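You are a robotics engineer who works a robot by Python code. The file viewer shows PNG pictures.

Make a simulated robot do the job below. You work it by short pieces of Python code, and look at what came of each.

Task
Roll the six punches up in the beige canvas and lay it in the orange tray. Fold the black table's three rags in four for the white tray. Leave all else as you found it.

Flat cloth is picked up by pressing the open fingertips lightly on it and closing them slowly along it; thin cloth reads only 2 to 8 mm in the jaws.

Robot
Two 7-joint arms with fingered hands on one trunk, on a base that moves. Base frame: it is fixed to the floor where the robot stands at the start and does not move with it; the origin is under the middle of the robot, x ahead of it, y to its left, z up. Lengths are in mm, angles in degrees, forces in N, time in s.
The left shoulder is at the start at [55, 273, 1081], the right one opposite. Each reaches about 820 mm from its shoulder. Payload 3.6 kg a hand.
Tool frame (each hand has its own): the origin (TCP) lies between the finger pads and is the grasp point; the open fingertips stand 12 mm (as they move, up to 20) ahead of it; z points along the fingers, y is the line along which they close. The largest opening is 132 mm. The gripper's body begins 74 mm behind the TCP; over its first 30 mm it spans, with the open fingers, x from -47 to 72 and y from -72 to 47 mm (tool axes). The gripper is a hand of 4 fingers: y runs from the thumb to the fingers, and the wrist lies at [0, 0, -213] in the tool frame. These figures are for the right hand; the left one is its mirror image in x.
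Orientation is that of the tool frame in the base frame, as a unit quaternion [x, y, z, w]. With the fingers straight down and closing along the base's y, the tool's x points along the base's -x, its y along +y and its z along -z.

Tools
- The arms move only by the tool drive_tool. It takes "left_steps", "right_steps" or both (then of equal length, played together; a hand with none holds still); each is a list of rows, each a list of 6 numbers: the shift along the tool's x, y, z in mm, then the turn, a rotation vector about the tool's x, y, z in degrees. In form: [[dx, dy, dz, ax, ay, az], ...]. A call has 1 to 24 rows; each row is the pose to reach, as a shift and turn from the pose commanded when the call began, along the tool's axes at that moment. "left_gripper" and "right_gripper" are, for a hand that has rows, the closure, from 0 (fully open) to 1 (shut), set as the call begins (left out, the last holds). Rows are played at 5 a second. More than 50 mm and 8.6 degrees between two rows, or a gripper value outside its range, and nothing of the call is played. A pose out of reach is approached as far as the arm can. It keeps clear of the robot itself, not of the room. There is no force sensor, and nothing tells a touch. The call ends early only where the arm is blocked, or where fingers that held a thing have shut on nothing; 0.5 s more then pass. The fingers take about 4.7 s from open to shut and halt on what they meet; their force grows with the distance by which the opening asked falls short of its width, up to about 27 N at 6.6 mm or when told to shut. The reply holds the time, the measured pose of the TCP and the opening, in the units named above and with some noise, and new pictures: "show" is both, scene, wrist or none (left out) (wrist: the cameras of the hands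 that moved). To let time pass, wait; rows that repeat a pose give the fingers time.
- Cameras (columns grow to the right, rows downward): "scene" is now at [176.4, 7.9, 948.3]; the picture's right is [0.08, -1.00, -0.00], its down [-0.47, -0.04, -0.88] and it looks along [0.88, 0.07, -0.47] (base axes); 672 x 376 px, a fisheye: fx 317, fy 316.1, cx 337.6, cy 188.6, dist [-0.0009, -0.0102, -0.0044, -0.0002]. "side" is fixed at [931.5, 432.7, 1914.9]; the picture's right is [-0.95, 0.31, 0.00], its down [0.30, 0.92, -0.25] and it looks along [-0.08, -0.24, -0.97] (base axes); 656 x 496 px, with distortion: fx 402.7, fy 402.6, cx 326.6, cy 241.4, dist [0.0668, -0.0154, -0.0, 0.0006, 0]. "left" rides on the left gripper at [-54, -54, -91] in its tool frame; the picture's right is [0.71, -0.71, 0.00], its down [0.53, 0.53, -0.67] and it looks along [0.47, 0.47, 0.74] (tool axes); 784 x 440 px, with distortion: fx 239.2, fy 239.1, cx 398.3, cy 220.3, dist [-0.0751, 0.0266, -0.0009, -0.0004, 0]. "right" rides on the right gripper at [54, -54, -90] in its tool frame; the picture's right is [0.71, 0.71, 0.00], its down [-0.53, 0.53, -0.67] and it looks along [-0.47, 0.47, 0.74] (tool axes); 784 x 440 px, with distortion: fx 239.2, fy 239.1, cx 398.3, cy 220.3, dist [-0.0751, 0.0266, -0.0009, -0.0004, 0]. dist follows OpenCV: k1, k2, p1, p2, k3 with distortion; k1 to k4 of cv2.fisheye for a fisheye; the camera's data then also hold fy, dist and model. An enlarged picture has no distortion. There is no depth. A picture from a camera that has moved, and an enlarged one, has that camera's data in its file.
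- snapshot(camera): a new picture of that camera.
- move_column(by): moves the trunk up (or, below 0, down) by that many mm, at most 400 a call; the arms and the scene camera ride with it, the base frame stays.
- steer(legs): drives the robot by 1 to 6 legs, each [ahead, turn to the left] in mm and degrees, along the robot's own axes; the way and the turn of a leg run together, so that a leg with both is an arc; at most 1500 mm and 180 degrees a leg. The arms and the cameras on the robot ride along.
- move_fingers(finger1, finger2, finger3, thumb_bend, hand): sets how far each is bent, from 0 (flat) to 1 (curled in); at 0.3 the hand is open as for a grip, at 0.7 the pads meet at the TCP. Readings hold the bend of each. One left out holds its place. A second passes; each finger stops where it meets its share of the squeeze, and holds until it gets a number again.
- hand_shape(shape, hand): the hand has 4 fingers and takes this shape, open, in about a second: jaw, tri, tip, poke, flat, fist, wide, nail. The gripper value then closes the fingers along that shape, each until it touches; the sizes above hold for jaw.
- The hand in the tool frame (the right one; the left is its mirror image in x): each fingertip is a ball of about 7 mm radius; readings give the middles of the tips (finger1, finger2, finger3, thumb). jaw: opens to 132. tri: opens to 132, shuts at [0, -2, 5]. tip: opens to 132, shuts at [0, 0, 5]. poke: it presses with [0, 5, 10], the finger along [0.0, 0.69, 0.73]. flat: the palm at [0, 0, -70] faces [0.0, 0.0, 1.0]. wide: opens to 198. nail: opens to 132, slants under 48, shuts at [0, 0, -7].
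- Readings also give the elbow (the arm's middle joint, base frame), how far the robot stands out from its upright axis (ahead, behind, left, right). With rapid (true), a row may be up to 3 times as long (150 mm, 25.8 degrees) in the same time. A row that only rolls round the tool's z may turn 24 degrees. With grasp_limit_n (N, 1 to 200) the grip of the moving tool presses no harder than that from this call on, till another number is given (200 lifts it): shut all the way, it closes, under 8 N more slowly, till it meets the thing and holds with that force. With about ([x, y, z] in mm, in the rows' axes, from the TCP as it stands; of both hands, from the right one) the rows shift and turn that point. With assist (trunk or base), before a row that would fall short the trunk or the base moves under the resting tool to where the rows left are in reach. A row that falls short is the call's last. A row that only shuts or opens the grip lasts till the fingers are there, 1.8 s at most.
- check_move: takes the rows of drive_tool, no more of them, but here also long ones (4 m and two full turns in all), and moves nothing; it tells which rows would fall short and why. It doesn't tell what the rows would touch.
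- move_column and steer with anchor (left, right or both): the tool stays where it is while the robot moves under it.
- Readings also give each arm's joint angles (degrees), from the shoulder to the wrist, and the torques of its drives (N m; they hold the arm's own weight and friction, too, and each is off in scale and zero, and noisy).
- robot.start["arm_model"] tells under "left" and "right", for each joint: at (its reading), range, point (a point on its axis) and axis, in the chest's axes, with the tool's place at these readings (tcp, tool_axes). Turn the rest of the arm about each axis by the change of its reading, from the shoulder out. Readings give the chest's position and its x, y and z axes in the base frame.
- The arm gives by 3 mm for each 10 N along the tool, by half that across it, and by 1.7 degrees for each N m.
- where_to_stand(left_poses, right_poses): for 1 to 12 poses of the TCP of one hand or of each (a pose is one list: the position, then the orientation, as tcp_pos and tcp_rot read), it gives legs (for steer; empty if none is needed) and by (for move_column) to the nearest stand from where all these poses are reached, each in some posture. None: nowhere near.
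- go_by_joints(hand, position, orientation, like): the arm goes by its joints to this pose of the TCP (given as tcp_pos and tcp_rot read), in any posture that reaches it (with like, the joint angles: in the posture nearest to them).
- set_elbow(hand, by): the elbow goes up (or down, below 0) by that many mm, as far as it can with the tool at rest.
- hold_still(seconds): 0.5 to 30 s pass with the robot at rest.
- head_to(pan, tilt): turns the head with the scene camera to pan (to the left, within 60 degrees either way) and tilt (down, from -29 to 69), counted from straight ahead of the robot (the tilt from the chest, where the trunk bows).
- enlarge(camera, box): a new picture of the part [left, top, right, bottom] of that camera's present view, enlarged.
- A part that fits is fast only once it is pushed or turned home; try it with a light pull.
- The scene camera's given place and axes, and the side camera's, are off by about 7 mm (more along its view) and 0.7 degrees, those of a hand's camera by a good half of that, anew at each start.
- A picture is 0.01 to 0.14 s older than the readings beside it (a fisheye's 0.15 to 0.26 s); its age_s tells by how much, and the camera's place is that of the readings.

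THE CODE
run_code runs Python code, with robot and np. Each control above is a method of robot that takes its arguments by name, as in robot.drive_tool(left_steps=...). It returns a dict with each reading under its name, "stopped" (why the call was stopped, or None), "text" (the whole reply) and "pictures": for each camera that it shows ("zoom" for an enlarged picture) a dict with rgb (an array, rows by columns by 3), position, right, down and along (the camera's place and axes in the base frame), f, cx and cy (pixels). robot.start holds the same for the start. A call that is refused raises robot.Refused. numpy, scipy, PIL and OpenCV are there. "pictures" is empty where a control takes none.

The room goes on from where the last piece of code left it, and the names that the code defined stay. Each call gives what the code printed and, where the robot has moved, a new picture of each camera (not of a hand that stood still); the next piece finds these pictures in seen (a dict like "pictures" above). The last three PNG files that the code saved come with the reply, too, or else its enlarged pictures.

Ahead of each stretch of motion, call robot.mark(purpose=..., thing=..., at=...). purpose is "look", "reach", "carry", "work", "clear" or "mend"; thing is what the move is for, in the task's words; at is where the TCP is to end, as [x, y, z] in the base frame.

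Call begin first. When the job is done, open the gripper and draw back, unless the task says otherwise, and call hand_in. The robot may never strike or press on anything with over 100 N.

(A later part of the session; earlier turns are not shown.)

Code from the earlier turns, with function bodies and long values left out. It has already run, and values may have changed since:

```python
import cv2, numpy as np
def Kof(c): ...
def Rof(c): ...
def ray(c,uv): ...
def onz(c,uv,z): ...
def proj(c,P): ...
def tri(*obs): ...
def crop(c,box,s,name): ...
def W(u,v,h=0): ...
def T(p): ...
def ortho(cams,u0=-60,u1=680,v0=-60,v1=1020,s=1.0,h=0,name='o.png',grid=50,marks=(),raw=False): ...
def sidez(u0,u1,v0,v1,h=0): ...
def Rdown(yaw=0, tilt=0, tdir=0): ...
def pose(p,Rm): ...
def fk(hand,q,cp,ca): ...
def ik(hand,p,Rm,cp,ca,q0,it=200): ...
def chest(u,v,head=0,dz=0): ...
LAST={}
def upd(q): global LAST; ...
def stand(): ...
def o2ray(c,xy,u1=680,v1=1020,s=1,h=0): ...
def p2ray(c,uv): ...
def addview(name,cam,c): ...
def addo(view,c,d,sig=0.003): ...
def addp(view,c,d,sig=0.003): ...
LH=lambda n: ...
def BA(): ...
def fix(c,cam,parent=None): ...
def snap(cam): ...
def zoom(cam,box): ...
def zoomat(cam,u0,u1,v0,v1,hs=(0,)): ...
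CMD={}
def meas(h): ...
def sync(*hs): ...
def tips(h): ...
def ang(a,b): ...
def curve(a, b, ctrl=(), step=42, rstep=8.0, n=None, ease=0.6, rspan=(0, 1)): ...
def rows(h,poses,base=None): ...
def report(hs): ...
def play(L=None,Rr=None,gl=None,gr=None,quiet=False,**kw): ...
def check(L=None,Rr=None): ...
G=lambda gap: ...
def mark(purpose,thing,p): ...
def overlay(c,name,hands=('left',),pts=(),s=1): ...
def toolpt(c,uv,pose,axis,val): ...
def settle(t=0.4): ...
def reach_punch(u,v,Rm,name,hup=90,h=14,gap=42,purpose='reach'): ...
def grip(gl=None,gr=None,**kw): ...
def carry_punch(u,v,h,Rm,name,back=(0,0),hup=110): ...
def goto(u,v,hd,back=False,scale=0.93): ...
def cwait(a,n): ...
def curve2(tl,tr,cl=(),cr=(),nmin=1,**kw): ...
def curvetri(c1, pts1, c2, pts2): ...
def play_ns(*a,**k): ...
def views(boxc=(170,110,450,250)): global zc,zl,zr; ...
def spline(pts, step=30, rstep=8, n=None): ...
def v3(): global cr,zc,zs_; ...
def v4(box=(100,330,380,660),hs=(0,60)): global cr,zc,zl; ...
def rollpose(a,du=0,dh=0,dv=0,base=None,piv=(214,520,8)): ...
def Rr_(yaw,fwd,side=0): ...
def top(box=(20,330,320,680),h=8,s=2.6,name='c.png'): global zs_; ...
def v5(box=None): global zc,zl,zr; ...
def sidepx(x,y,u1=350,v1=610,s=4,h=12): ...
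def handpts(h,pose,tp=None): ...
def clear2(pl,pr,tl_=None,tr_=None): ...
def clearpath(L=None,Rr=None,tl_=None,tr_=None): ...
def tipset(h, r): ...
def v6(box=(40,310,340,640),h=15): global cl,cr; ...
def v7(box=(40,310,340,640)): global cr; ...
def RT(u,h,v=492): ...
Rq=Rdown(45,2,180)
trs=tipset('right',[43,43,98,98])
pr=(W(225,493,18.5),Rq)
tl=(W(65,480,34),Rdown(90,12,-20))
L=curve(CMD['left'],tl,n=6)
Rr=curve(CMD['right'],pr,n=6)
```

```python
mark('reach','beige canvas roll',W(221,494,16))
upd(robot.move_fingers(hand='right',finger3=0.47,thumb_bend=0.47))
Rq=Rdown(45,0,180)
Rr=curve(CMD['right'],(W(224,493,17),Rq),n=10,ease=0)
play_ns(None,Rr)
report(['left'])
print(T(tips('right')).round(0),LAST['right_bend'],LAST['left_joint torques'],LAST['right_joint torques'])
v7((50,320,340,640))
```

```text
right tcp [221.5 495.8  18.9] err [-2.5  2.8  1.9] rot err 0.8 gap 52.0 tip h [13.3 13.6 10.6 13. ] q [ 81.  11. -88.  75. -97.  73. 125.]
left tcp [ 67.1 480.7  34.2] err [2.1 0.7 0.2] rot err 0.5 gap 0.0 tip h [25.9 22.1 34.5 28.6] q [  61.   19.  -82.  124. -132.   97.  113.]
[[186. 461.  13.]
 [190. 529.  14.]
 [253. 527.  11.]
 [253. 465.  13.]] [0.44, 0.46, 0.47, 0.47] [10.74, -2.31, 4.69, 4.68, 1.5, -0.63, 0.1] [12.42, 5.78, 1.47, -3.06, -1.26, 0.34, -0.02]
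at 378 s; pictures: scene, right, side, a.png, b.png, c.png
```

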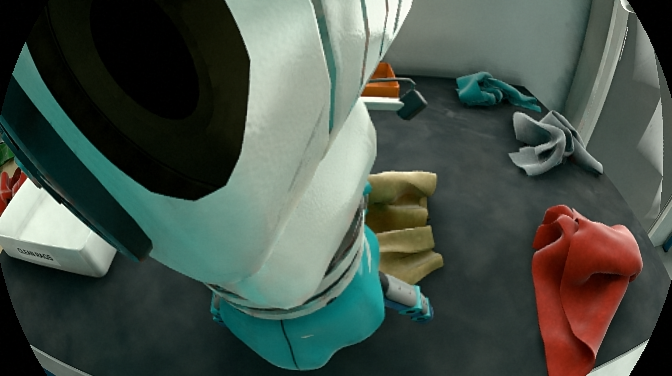

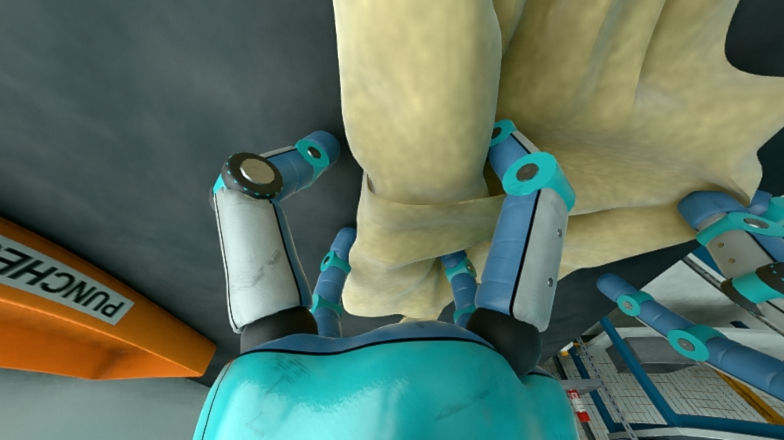

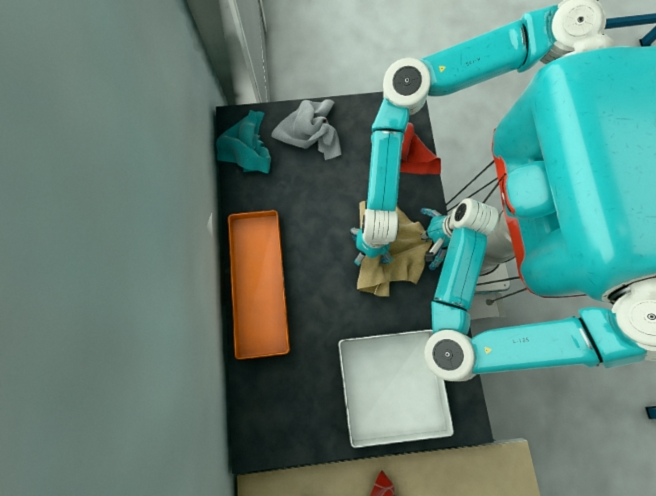

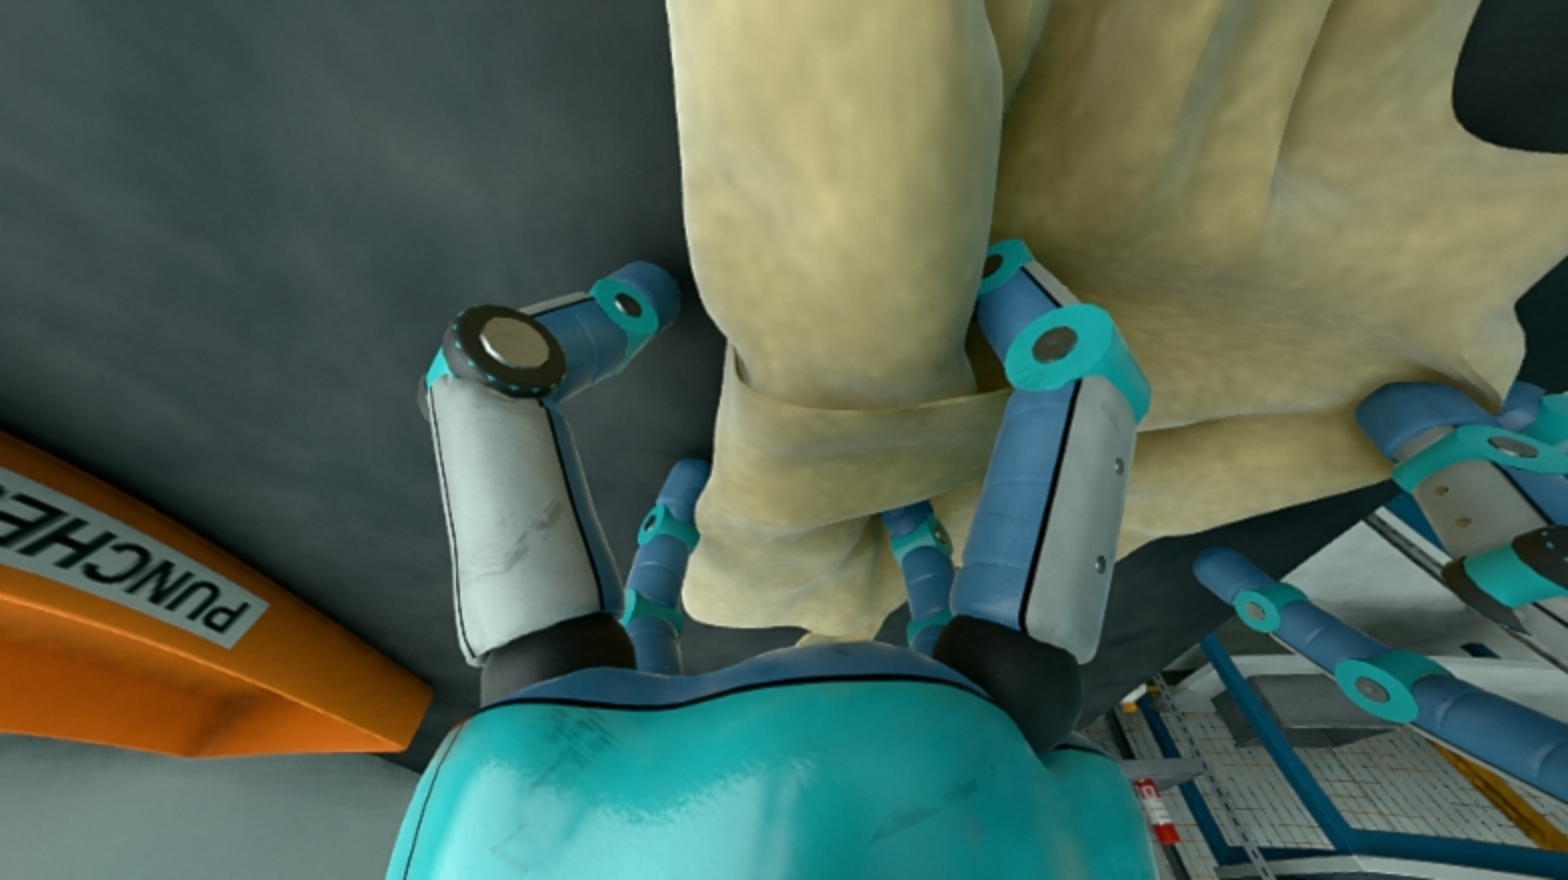

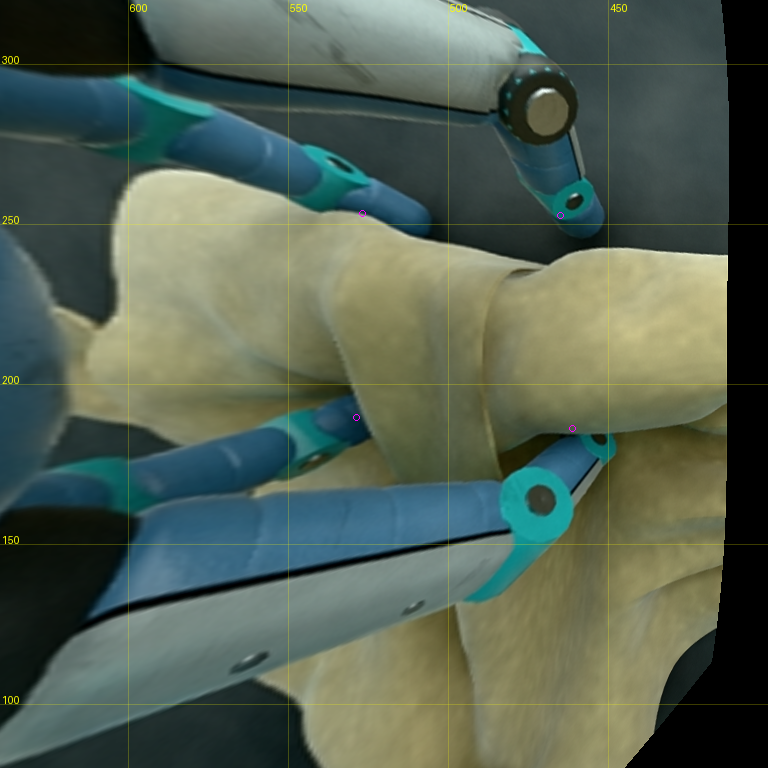

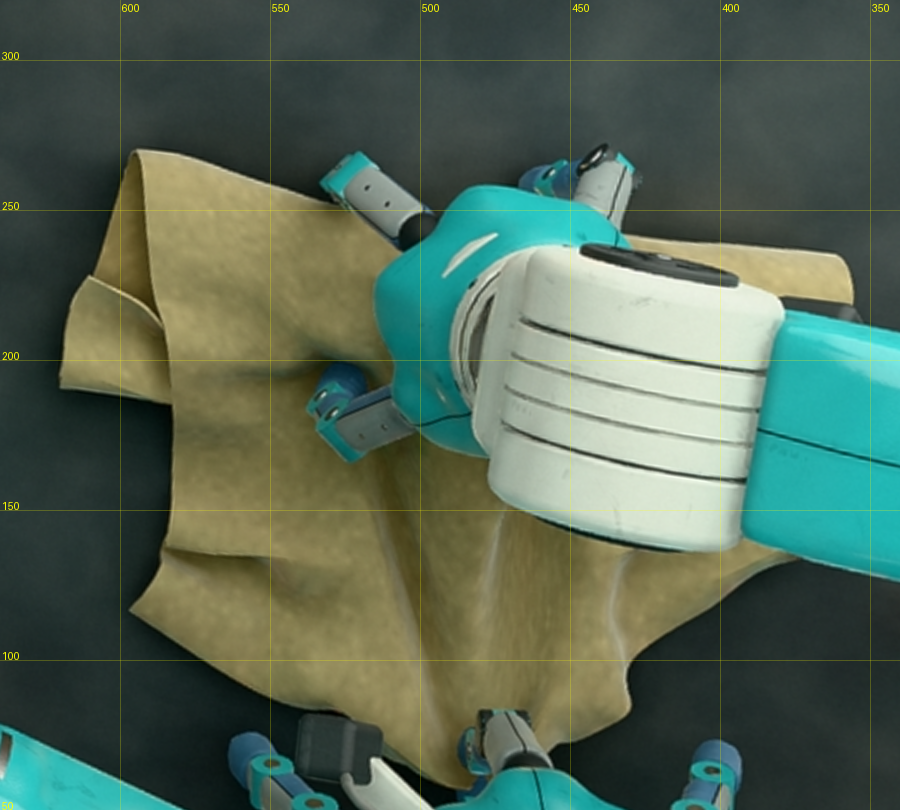

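```python
mark('reach','beige canvas roll',W(221,494,16))
upd(robot.move_fingers(hand='right',finger1=0.53,finger2=0.53,finger3=0.58,thumb_bend=0.58))
L=curve(CMD['left'],(W(73,482,34),Rdown(90,13,-20)),n=5,ease=0)
Rr=curve(CMD['right'],(W(221,493,16),Rq),n=5,ease=0)
play_ns(L,Rr)
print(T(tips('right')).round(0),LAST['right_bend'],LAST['left_joint torques'],LAST['right_joint torques'])
v7((50,320,340,640))
```

```text
left tcp [ 72.5 482.6  33.5] err [-0.5  0.6 -0.5] rot err 0.4 gap 0.0 tip h [24.7 21.4 34.3 27.9] q [  61.   20.  -82.  124. -132.   96.  112.]
right tcp [219.  495.2  18.2] err [-2.   2.2  2.2] rot err 1.0 gap 39.6 tip h [12.4 12.6 11.7 13.2] q [ 81.  11. -88.  75. -97.  73. 125.]
[[187. 464.  12.]
 [189. 526.  13.]
 [241. 517.  12.]
 [240. 474.  13.]] [0.46, 0.48, 0.55, 0.56] [13.21, -0.22, 5.76, 2.75, 0.54, -0.3, 0.06] [12.44, 5.08, 1.64, -1.69, -1.03, 0.02, 0.03]
at 380 s; pictures: scene, right, left, side, a.png, b.png, c.png
```

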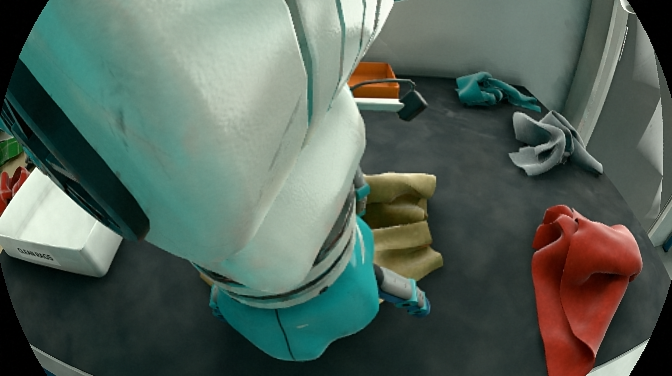

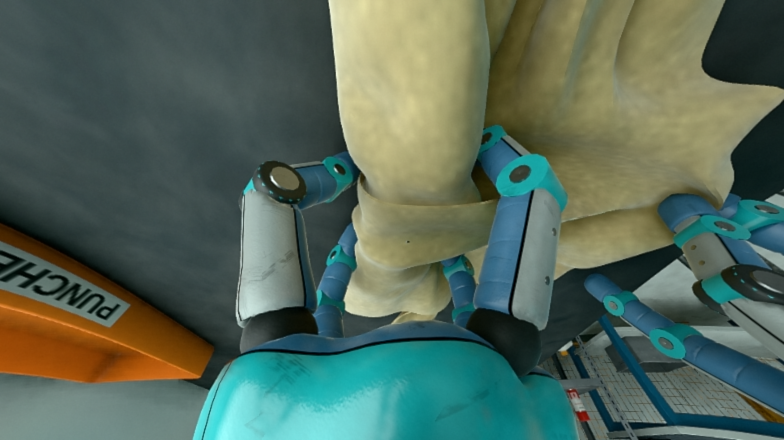

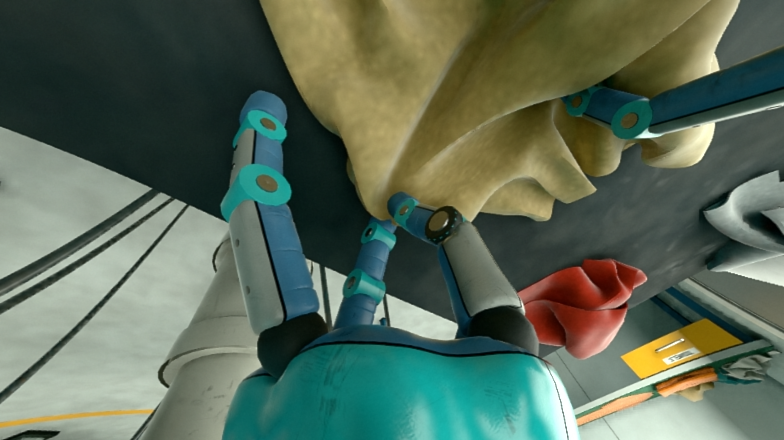

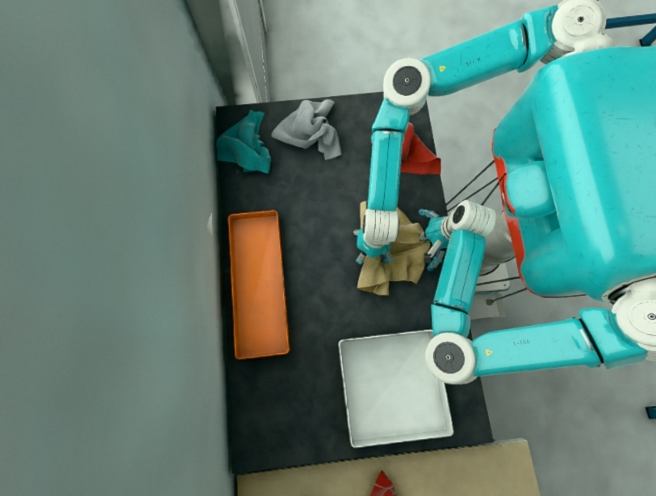

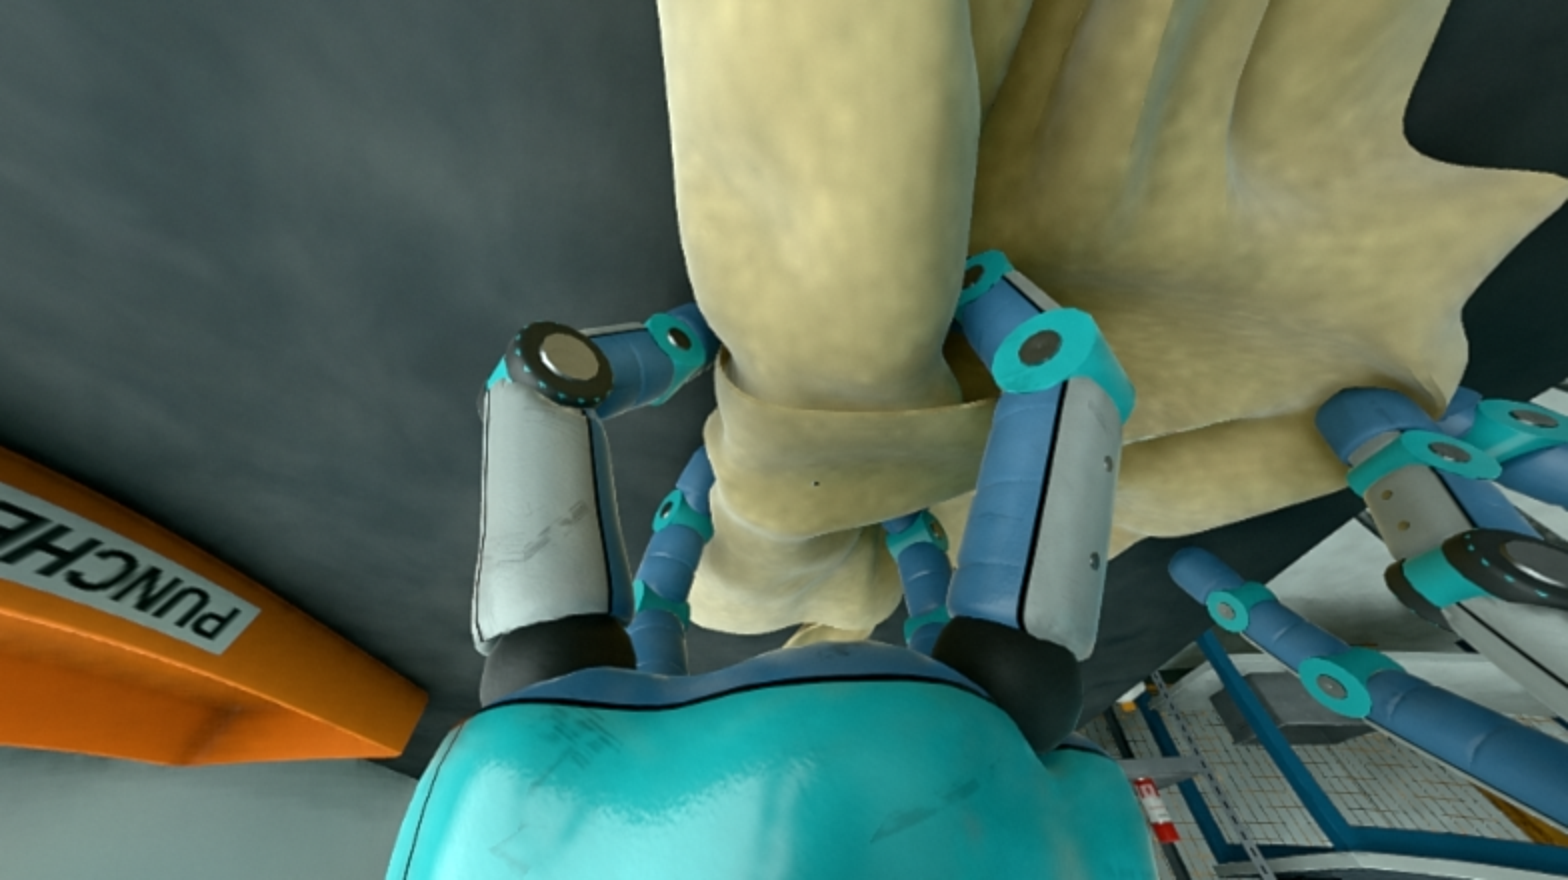

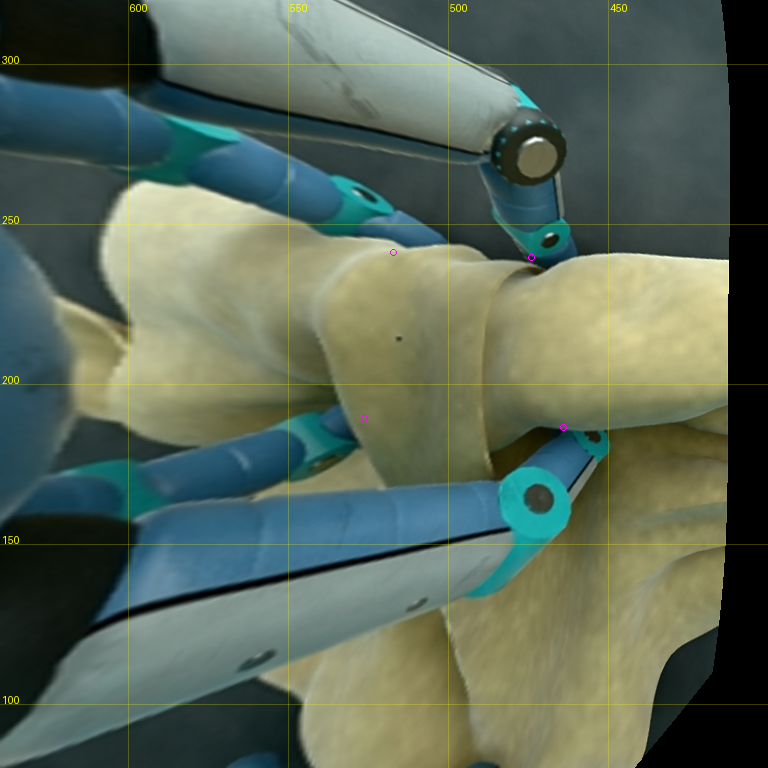

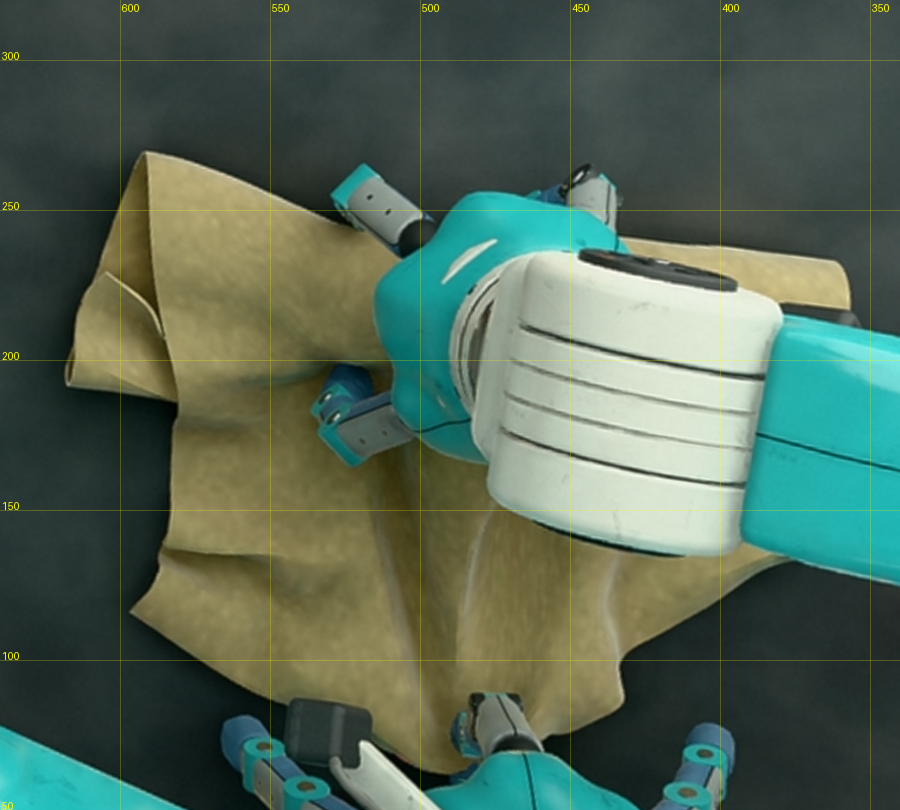

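```python
mark('reach','beige canvas roll',W(219,494,16))
upd(robot.move_fingers(hand='right',finger1=0.64,finger2=0.64,finger3=0.66,thumb_bend=0.66))
L=curve(CMD['left'],(W(84,485,34),Rdown(90,14,-20)),n=5,ease=0)
Rr=curve(CMD['right'],(W(217,493,15.5),Rq),n=5,ease=0)
play_ns(L,Rr)
print(T(tips('right')).round(0),LAST['right_bend'],LAST['left_joint torques'],LAST['right_joint torques'])
v7((50,320,340,640))
```

```text
left tcp [ 83.  485.2  33.4] err [-1.   0.2 -0.6] rot err 0.3 gap 0.0 tip h [23.9 21.4 35.  27.9] q [  61.   22.  -82.  123. -133.   94.  111.]
right tcp [216.8 495.6  20.8] err [-0.2  2.6  5.3] rot err 0.7 gap 29.6 tip h [12.9 13.3 13.9 14.2] q [ 81.  11. -88.  76. -97.  73. 126.]
[[186. 466.  13.]
 [188. 524.  13.]
 [230. 509.  14.]
 [229. 484.  14.]] [0.48, 0.49, 0.62, 0.65] [13.1, 1.93, 6.04, 1.86, -0.25, 0.01, 0.15] [9.59, 3.82, -0.04, -1.38, -0.7, 0.13, 0.12]
at 384 s; pictures: scene, right, left, side, a.png, b.png, c.png
```

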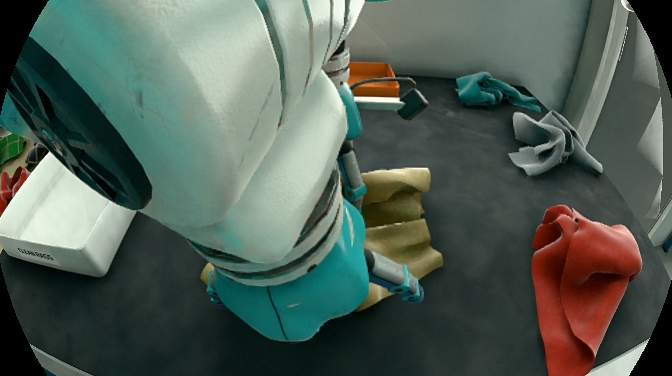

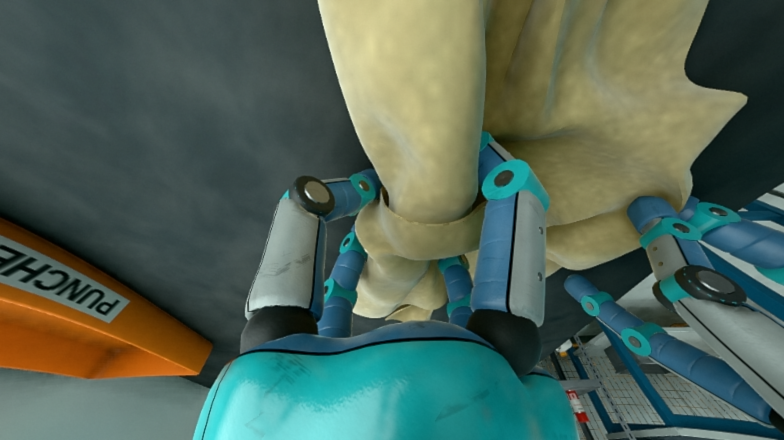

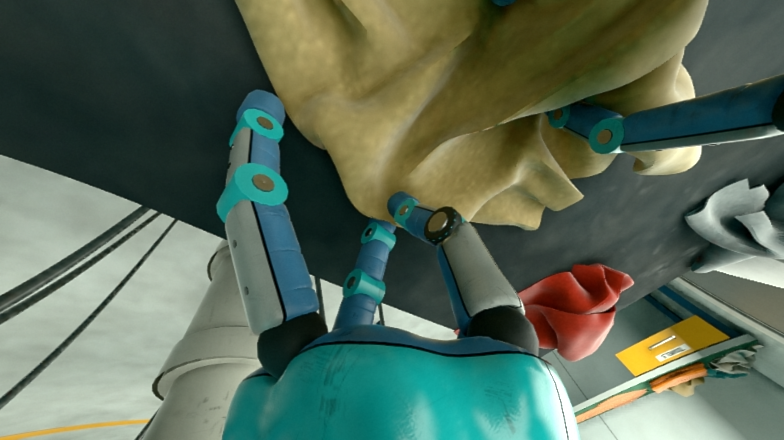

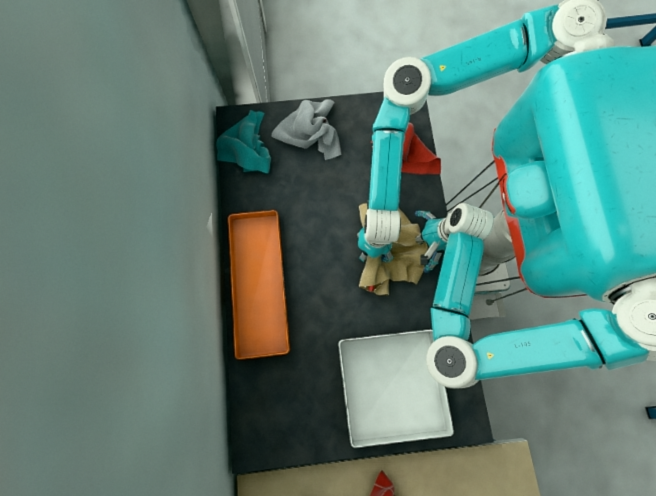

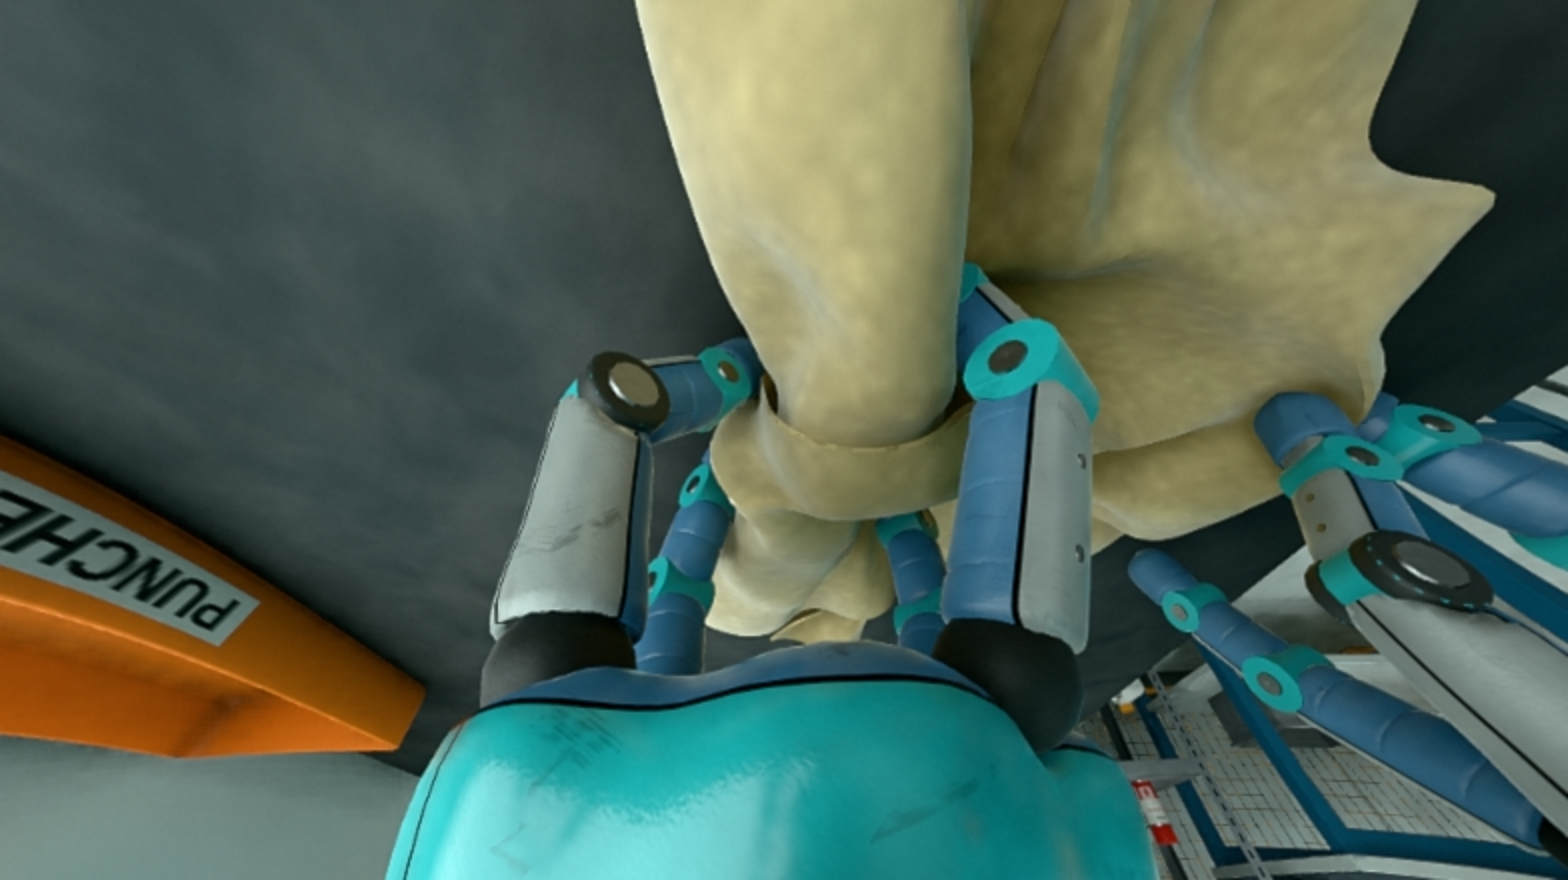

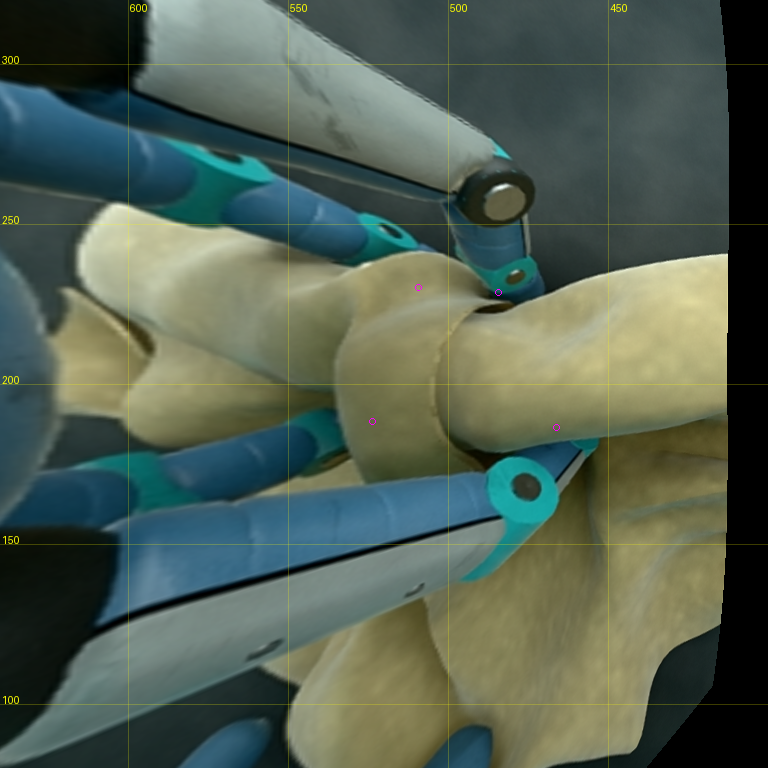

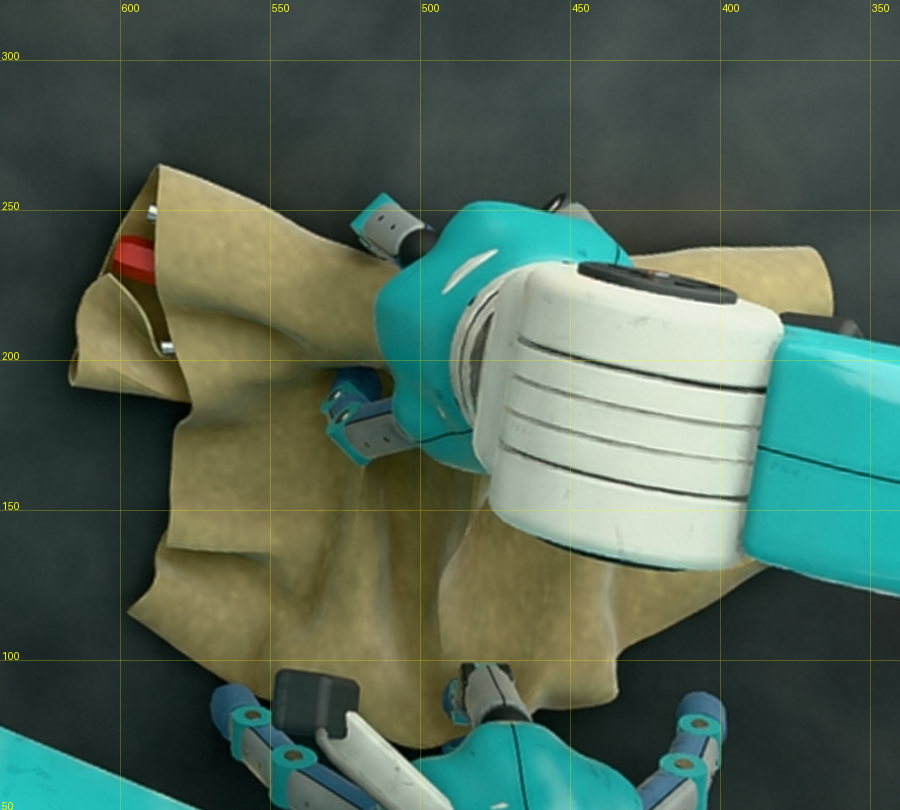

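```python
zs=zoomat('side',170,290,540,640);ortho(zs,170,290,540,640,8,12,'a.png',grid=20)
zc=zoomat('scene',150,280,340,440,hs=(0,45));overlay(zc,'b.png',hands=())
tl=(W(222,640,62),Rdown(135,22,-90))
L=curve(CMD['left'],tl,ctrl=[W(70,490,85),W(120,640,100)])
tls=tipset('left',[96,22,96,22])
print(len(L),clearpath(L,None,tls,None));check(L)
P,r_=handpts('left',tl,tls);Q=T(P);print(Q[Q[:,1]+r_>700].round(0))
```

```text
8 [35, 38, 39, 8, -8, 6, 34, 59]
every row is in reach
left fingertips at the last pose, as now bent (base frame): [[726.0, 447.0, 884.0], [759.0, 381.0, 900.0], [809.0, 329.0, 924.0], [769.0, 388.0, 902.0]]
[[193. 692. 113.]
 [189. 693. 106.]
 [185. 695. 100.]
 [181. 697.  93.]
 [177. 699.  86.]
 [173. 701.  80.]
 [169. 701.  74.]
 [166. 702.  68.]
 [163. 703.  62.]
 [160. 704.  57.]
 [157. 705.  51.]
 [154. 706.  45.]
 [197. 694. 129.]
 [213. 702. 125.]
 [231. 702. 125.]
 [247. 694. 129.]
 [197. 700. 145.]
 [213. 709. 142.]
 [231. 709. 142.]
 [247. 700. 145.]
 [188. 693. 170.]
 [197. 708. 164.]
 [213. 716. 161.]
 [231. 716. 161.]
 [247. 708. 164.]
 [256. 693. 170.]
 [222. 692. 192.]
 [222. 704. 220.]
 [222. 720. 259.]
 [222. 722. 137.]
 [222. 737. 131.]
 [222. 752. 125.]]
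at 384 s; pictures: scene, side, a.png, b.png
```

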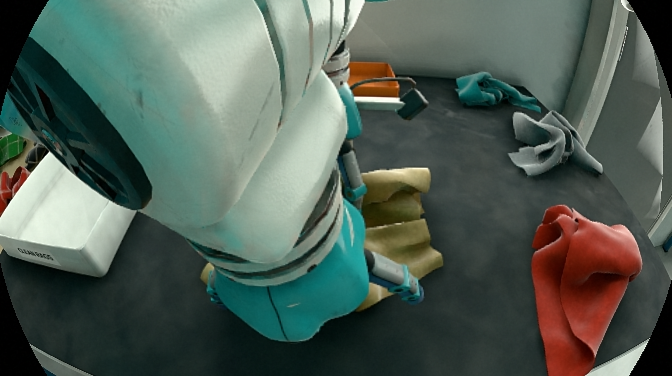

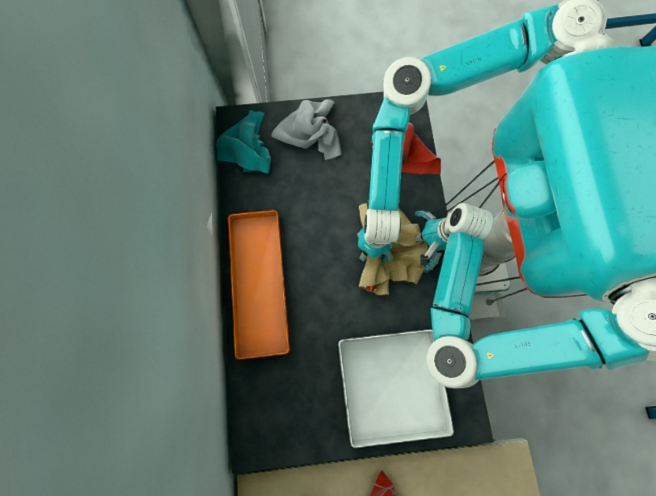

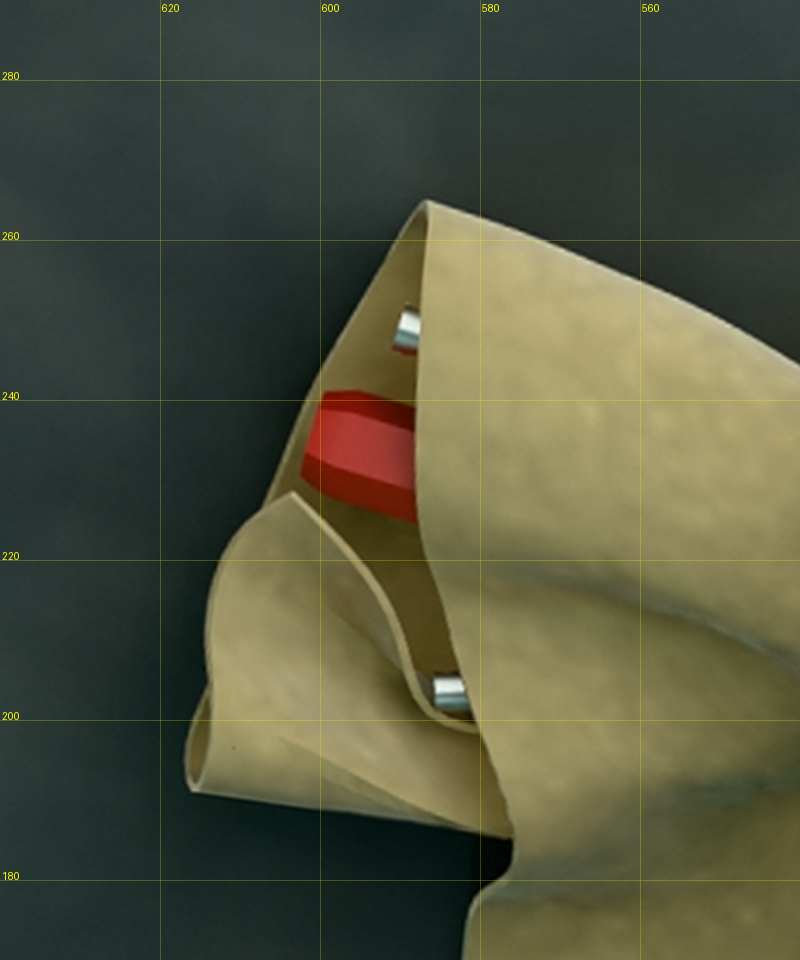

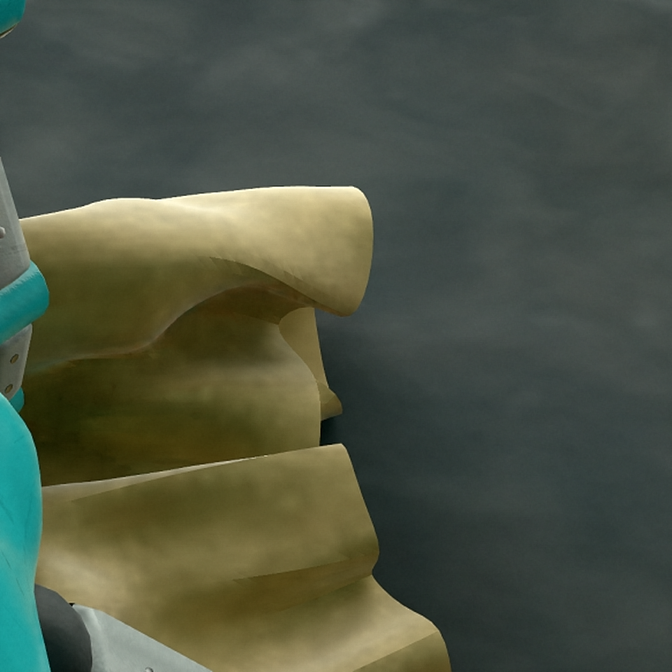

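```python
def traygap(h,poses,tp):
    out=[]
    for p in poses:
        P,r_=handpts(h,p,tp);Q=T(P)
        d=np.linalg.norm(np.maximum(np.maximum(np.array([90,716,0])-Q,Q-np.array([336,955,51])),0),axis=1)-r_
        out.append(int(d.min()))
    return out
tl=(W(222,640,62),Rdown(135,22,-90))
L=curve(CMD['left'],tl,ctrl=[W(65,490,85),W(70,650,110),W(160,655,90)])
print(len(L),clearpath(L,None,tls,None),traygap('left',L,tls));check(L)
```

```text
8 [41, 53, 54, 29, 17, 23, 39, 59] [112, 88, 63, 38, 18, 8, -1, 2]
every row is in reach
left fingertips at the last pose, as now bent (base frame): [[726.0, 447.0, 884.0], [759.0, 381.0, 900.0], [809.0, 329.0, 924.0], [769.0, 388.0, 902.0]]
at 384 s; pictures: scene, side
```

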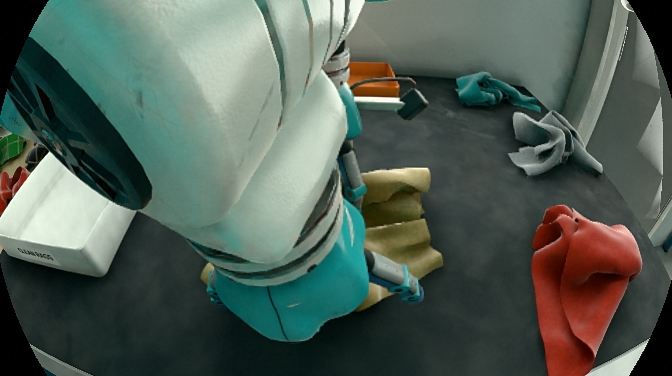

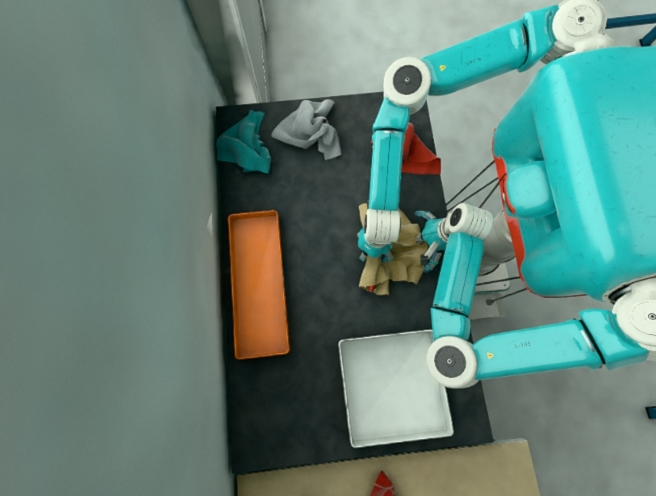

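```python
tls=tipset('left',[45,98,98,45]);tl2=tipset('left',[60,45,98,40])
tl=(W(224,648,52),Rdown(135,28,-90))
L=curve(CMD['left'],tl,ctrl=[W(65,490,85),W(70,650,115),W(170,660,95)],n=11)
for t_ in (tls,tl2): print(clearpath(L,None,t_,None),traygap('left',L,t_))
print([int((T(handpts('left',p,tls)[0])[:,2]).min()) for p in L])
check(L)
```

```text
[34, 40, 48, 55, 36, 25, 22, 27, 38, 56, 61] [155, 138, 119, 99, 78, 59, 43, 31, 22, 15, 11]
[36, 41, 52, 55, 36, 25, 22, 27, 38, 56, 70] [151, 134, 114, 91, 68, 47, 31, 20, 14, 10, 8]
[42, 55, 64, 71, 74, 75, 72, 65, 56, 44, 31]
every row is in reach
left fingertips at the last pose, as now bent (base frame): [[729.0, 451.0, 869.0], [763.0, 387.0, 891.0], [813.0, 338.0, 919.0], [772.0, 395.0, 892.0]]
at 384 s; pictures: scene, side
```

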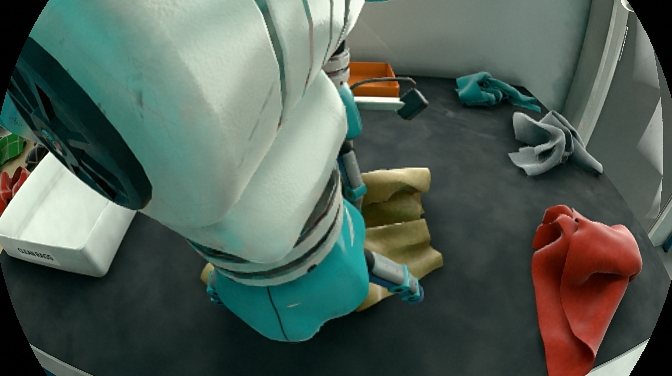

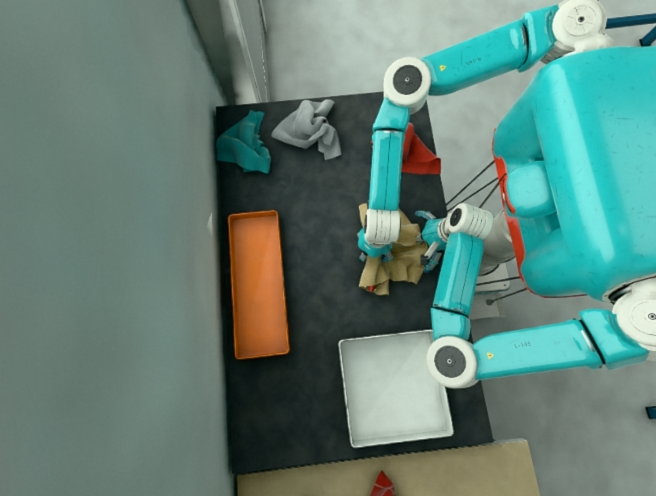

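```python
tl=(W(224,643,54),Rdown(135,28,-90))
L=curve(CMD['left'],tl,ctrl=[W(65,490,85),W(70,645,118),W(170,655,98)],n=12)
print(clearpath(L,None,tls,None),traygap('left',L,tl2))
mark('mend','punches',tl[0])
upd(robot.move_fingers(hand='left',finger1=0.52,finger2=0.0,finger3=0.0,thumb_bend=0.52))
Rr=curve(CMD['right'],(W(217,493,17.5),Rq),n=3)
play_ns(L,Rr)
print(T(tips('right')).round(0),LAST['right_bend'],LAST['left_bend'])
cl=snap('left');overlay(cl,'a.png',hands=(),s=2)
zl=zoomat('left',175,275,560,620,hs=(0,40));overlay(zl,'b.png',hands=())
top((50,320,340,680),h=12,s=3)
```

```text
[34, 39, 46, 54, 44, 28, 17, 18, 26, 37, 53, 57] [152, 138, 121, 101, 81, 61, 44, 32, 24, 19, 15, 13]
left tcp [223.8 643.8  53.4] err [-0.2  0.8 -0.6] rot err 0.3 gap 35.6 tip h [35.6 83.7 97.1 38.5] q [ 43.  55. -51. 107. -96.  67.  96.]
right tcp [216.4 495.6  21.2] err [-0.6  2.6  3.7] rot err 0.7 gap 29.2 tip h [13.2 12.8 14.4 14.6] q [ 81.  12. -88.  76. -97.  73. 126.]
[[187. 466.  13.]
 [189. 523.  13.]
 [230. 509.  14.]
 [228. 484.  15.]] [0.49, 0.5, 0.62, 0.65] [0.52, 0.14, 0.0, 0.42]
at 388 s; pictures: scene, left, side, a.png, b.png, c.png
```

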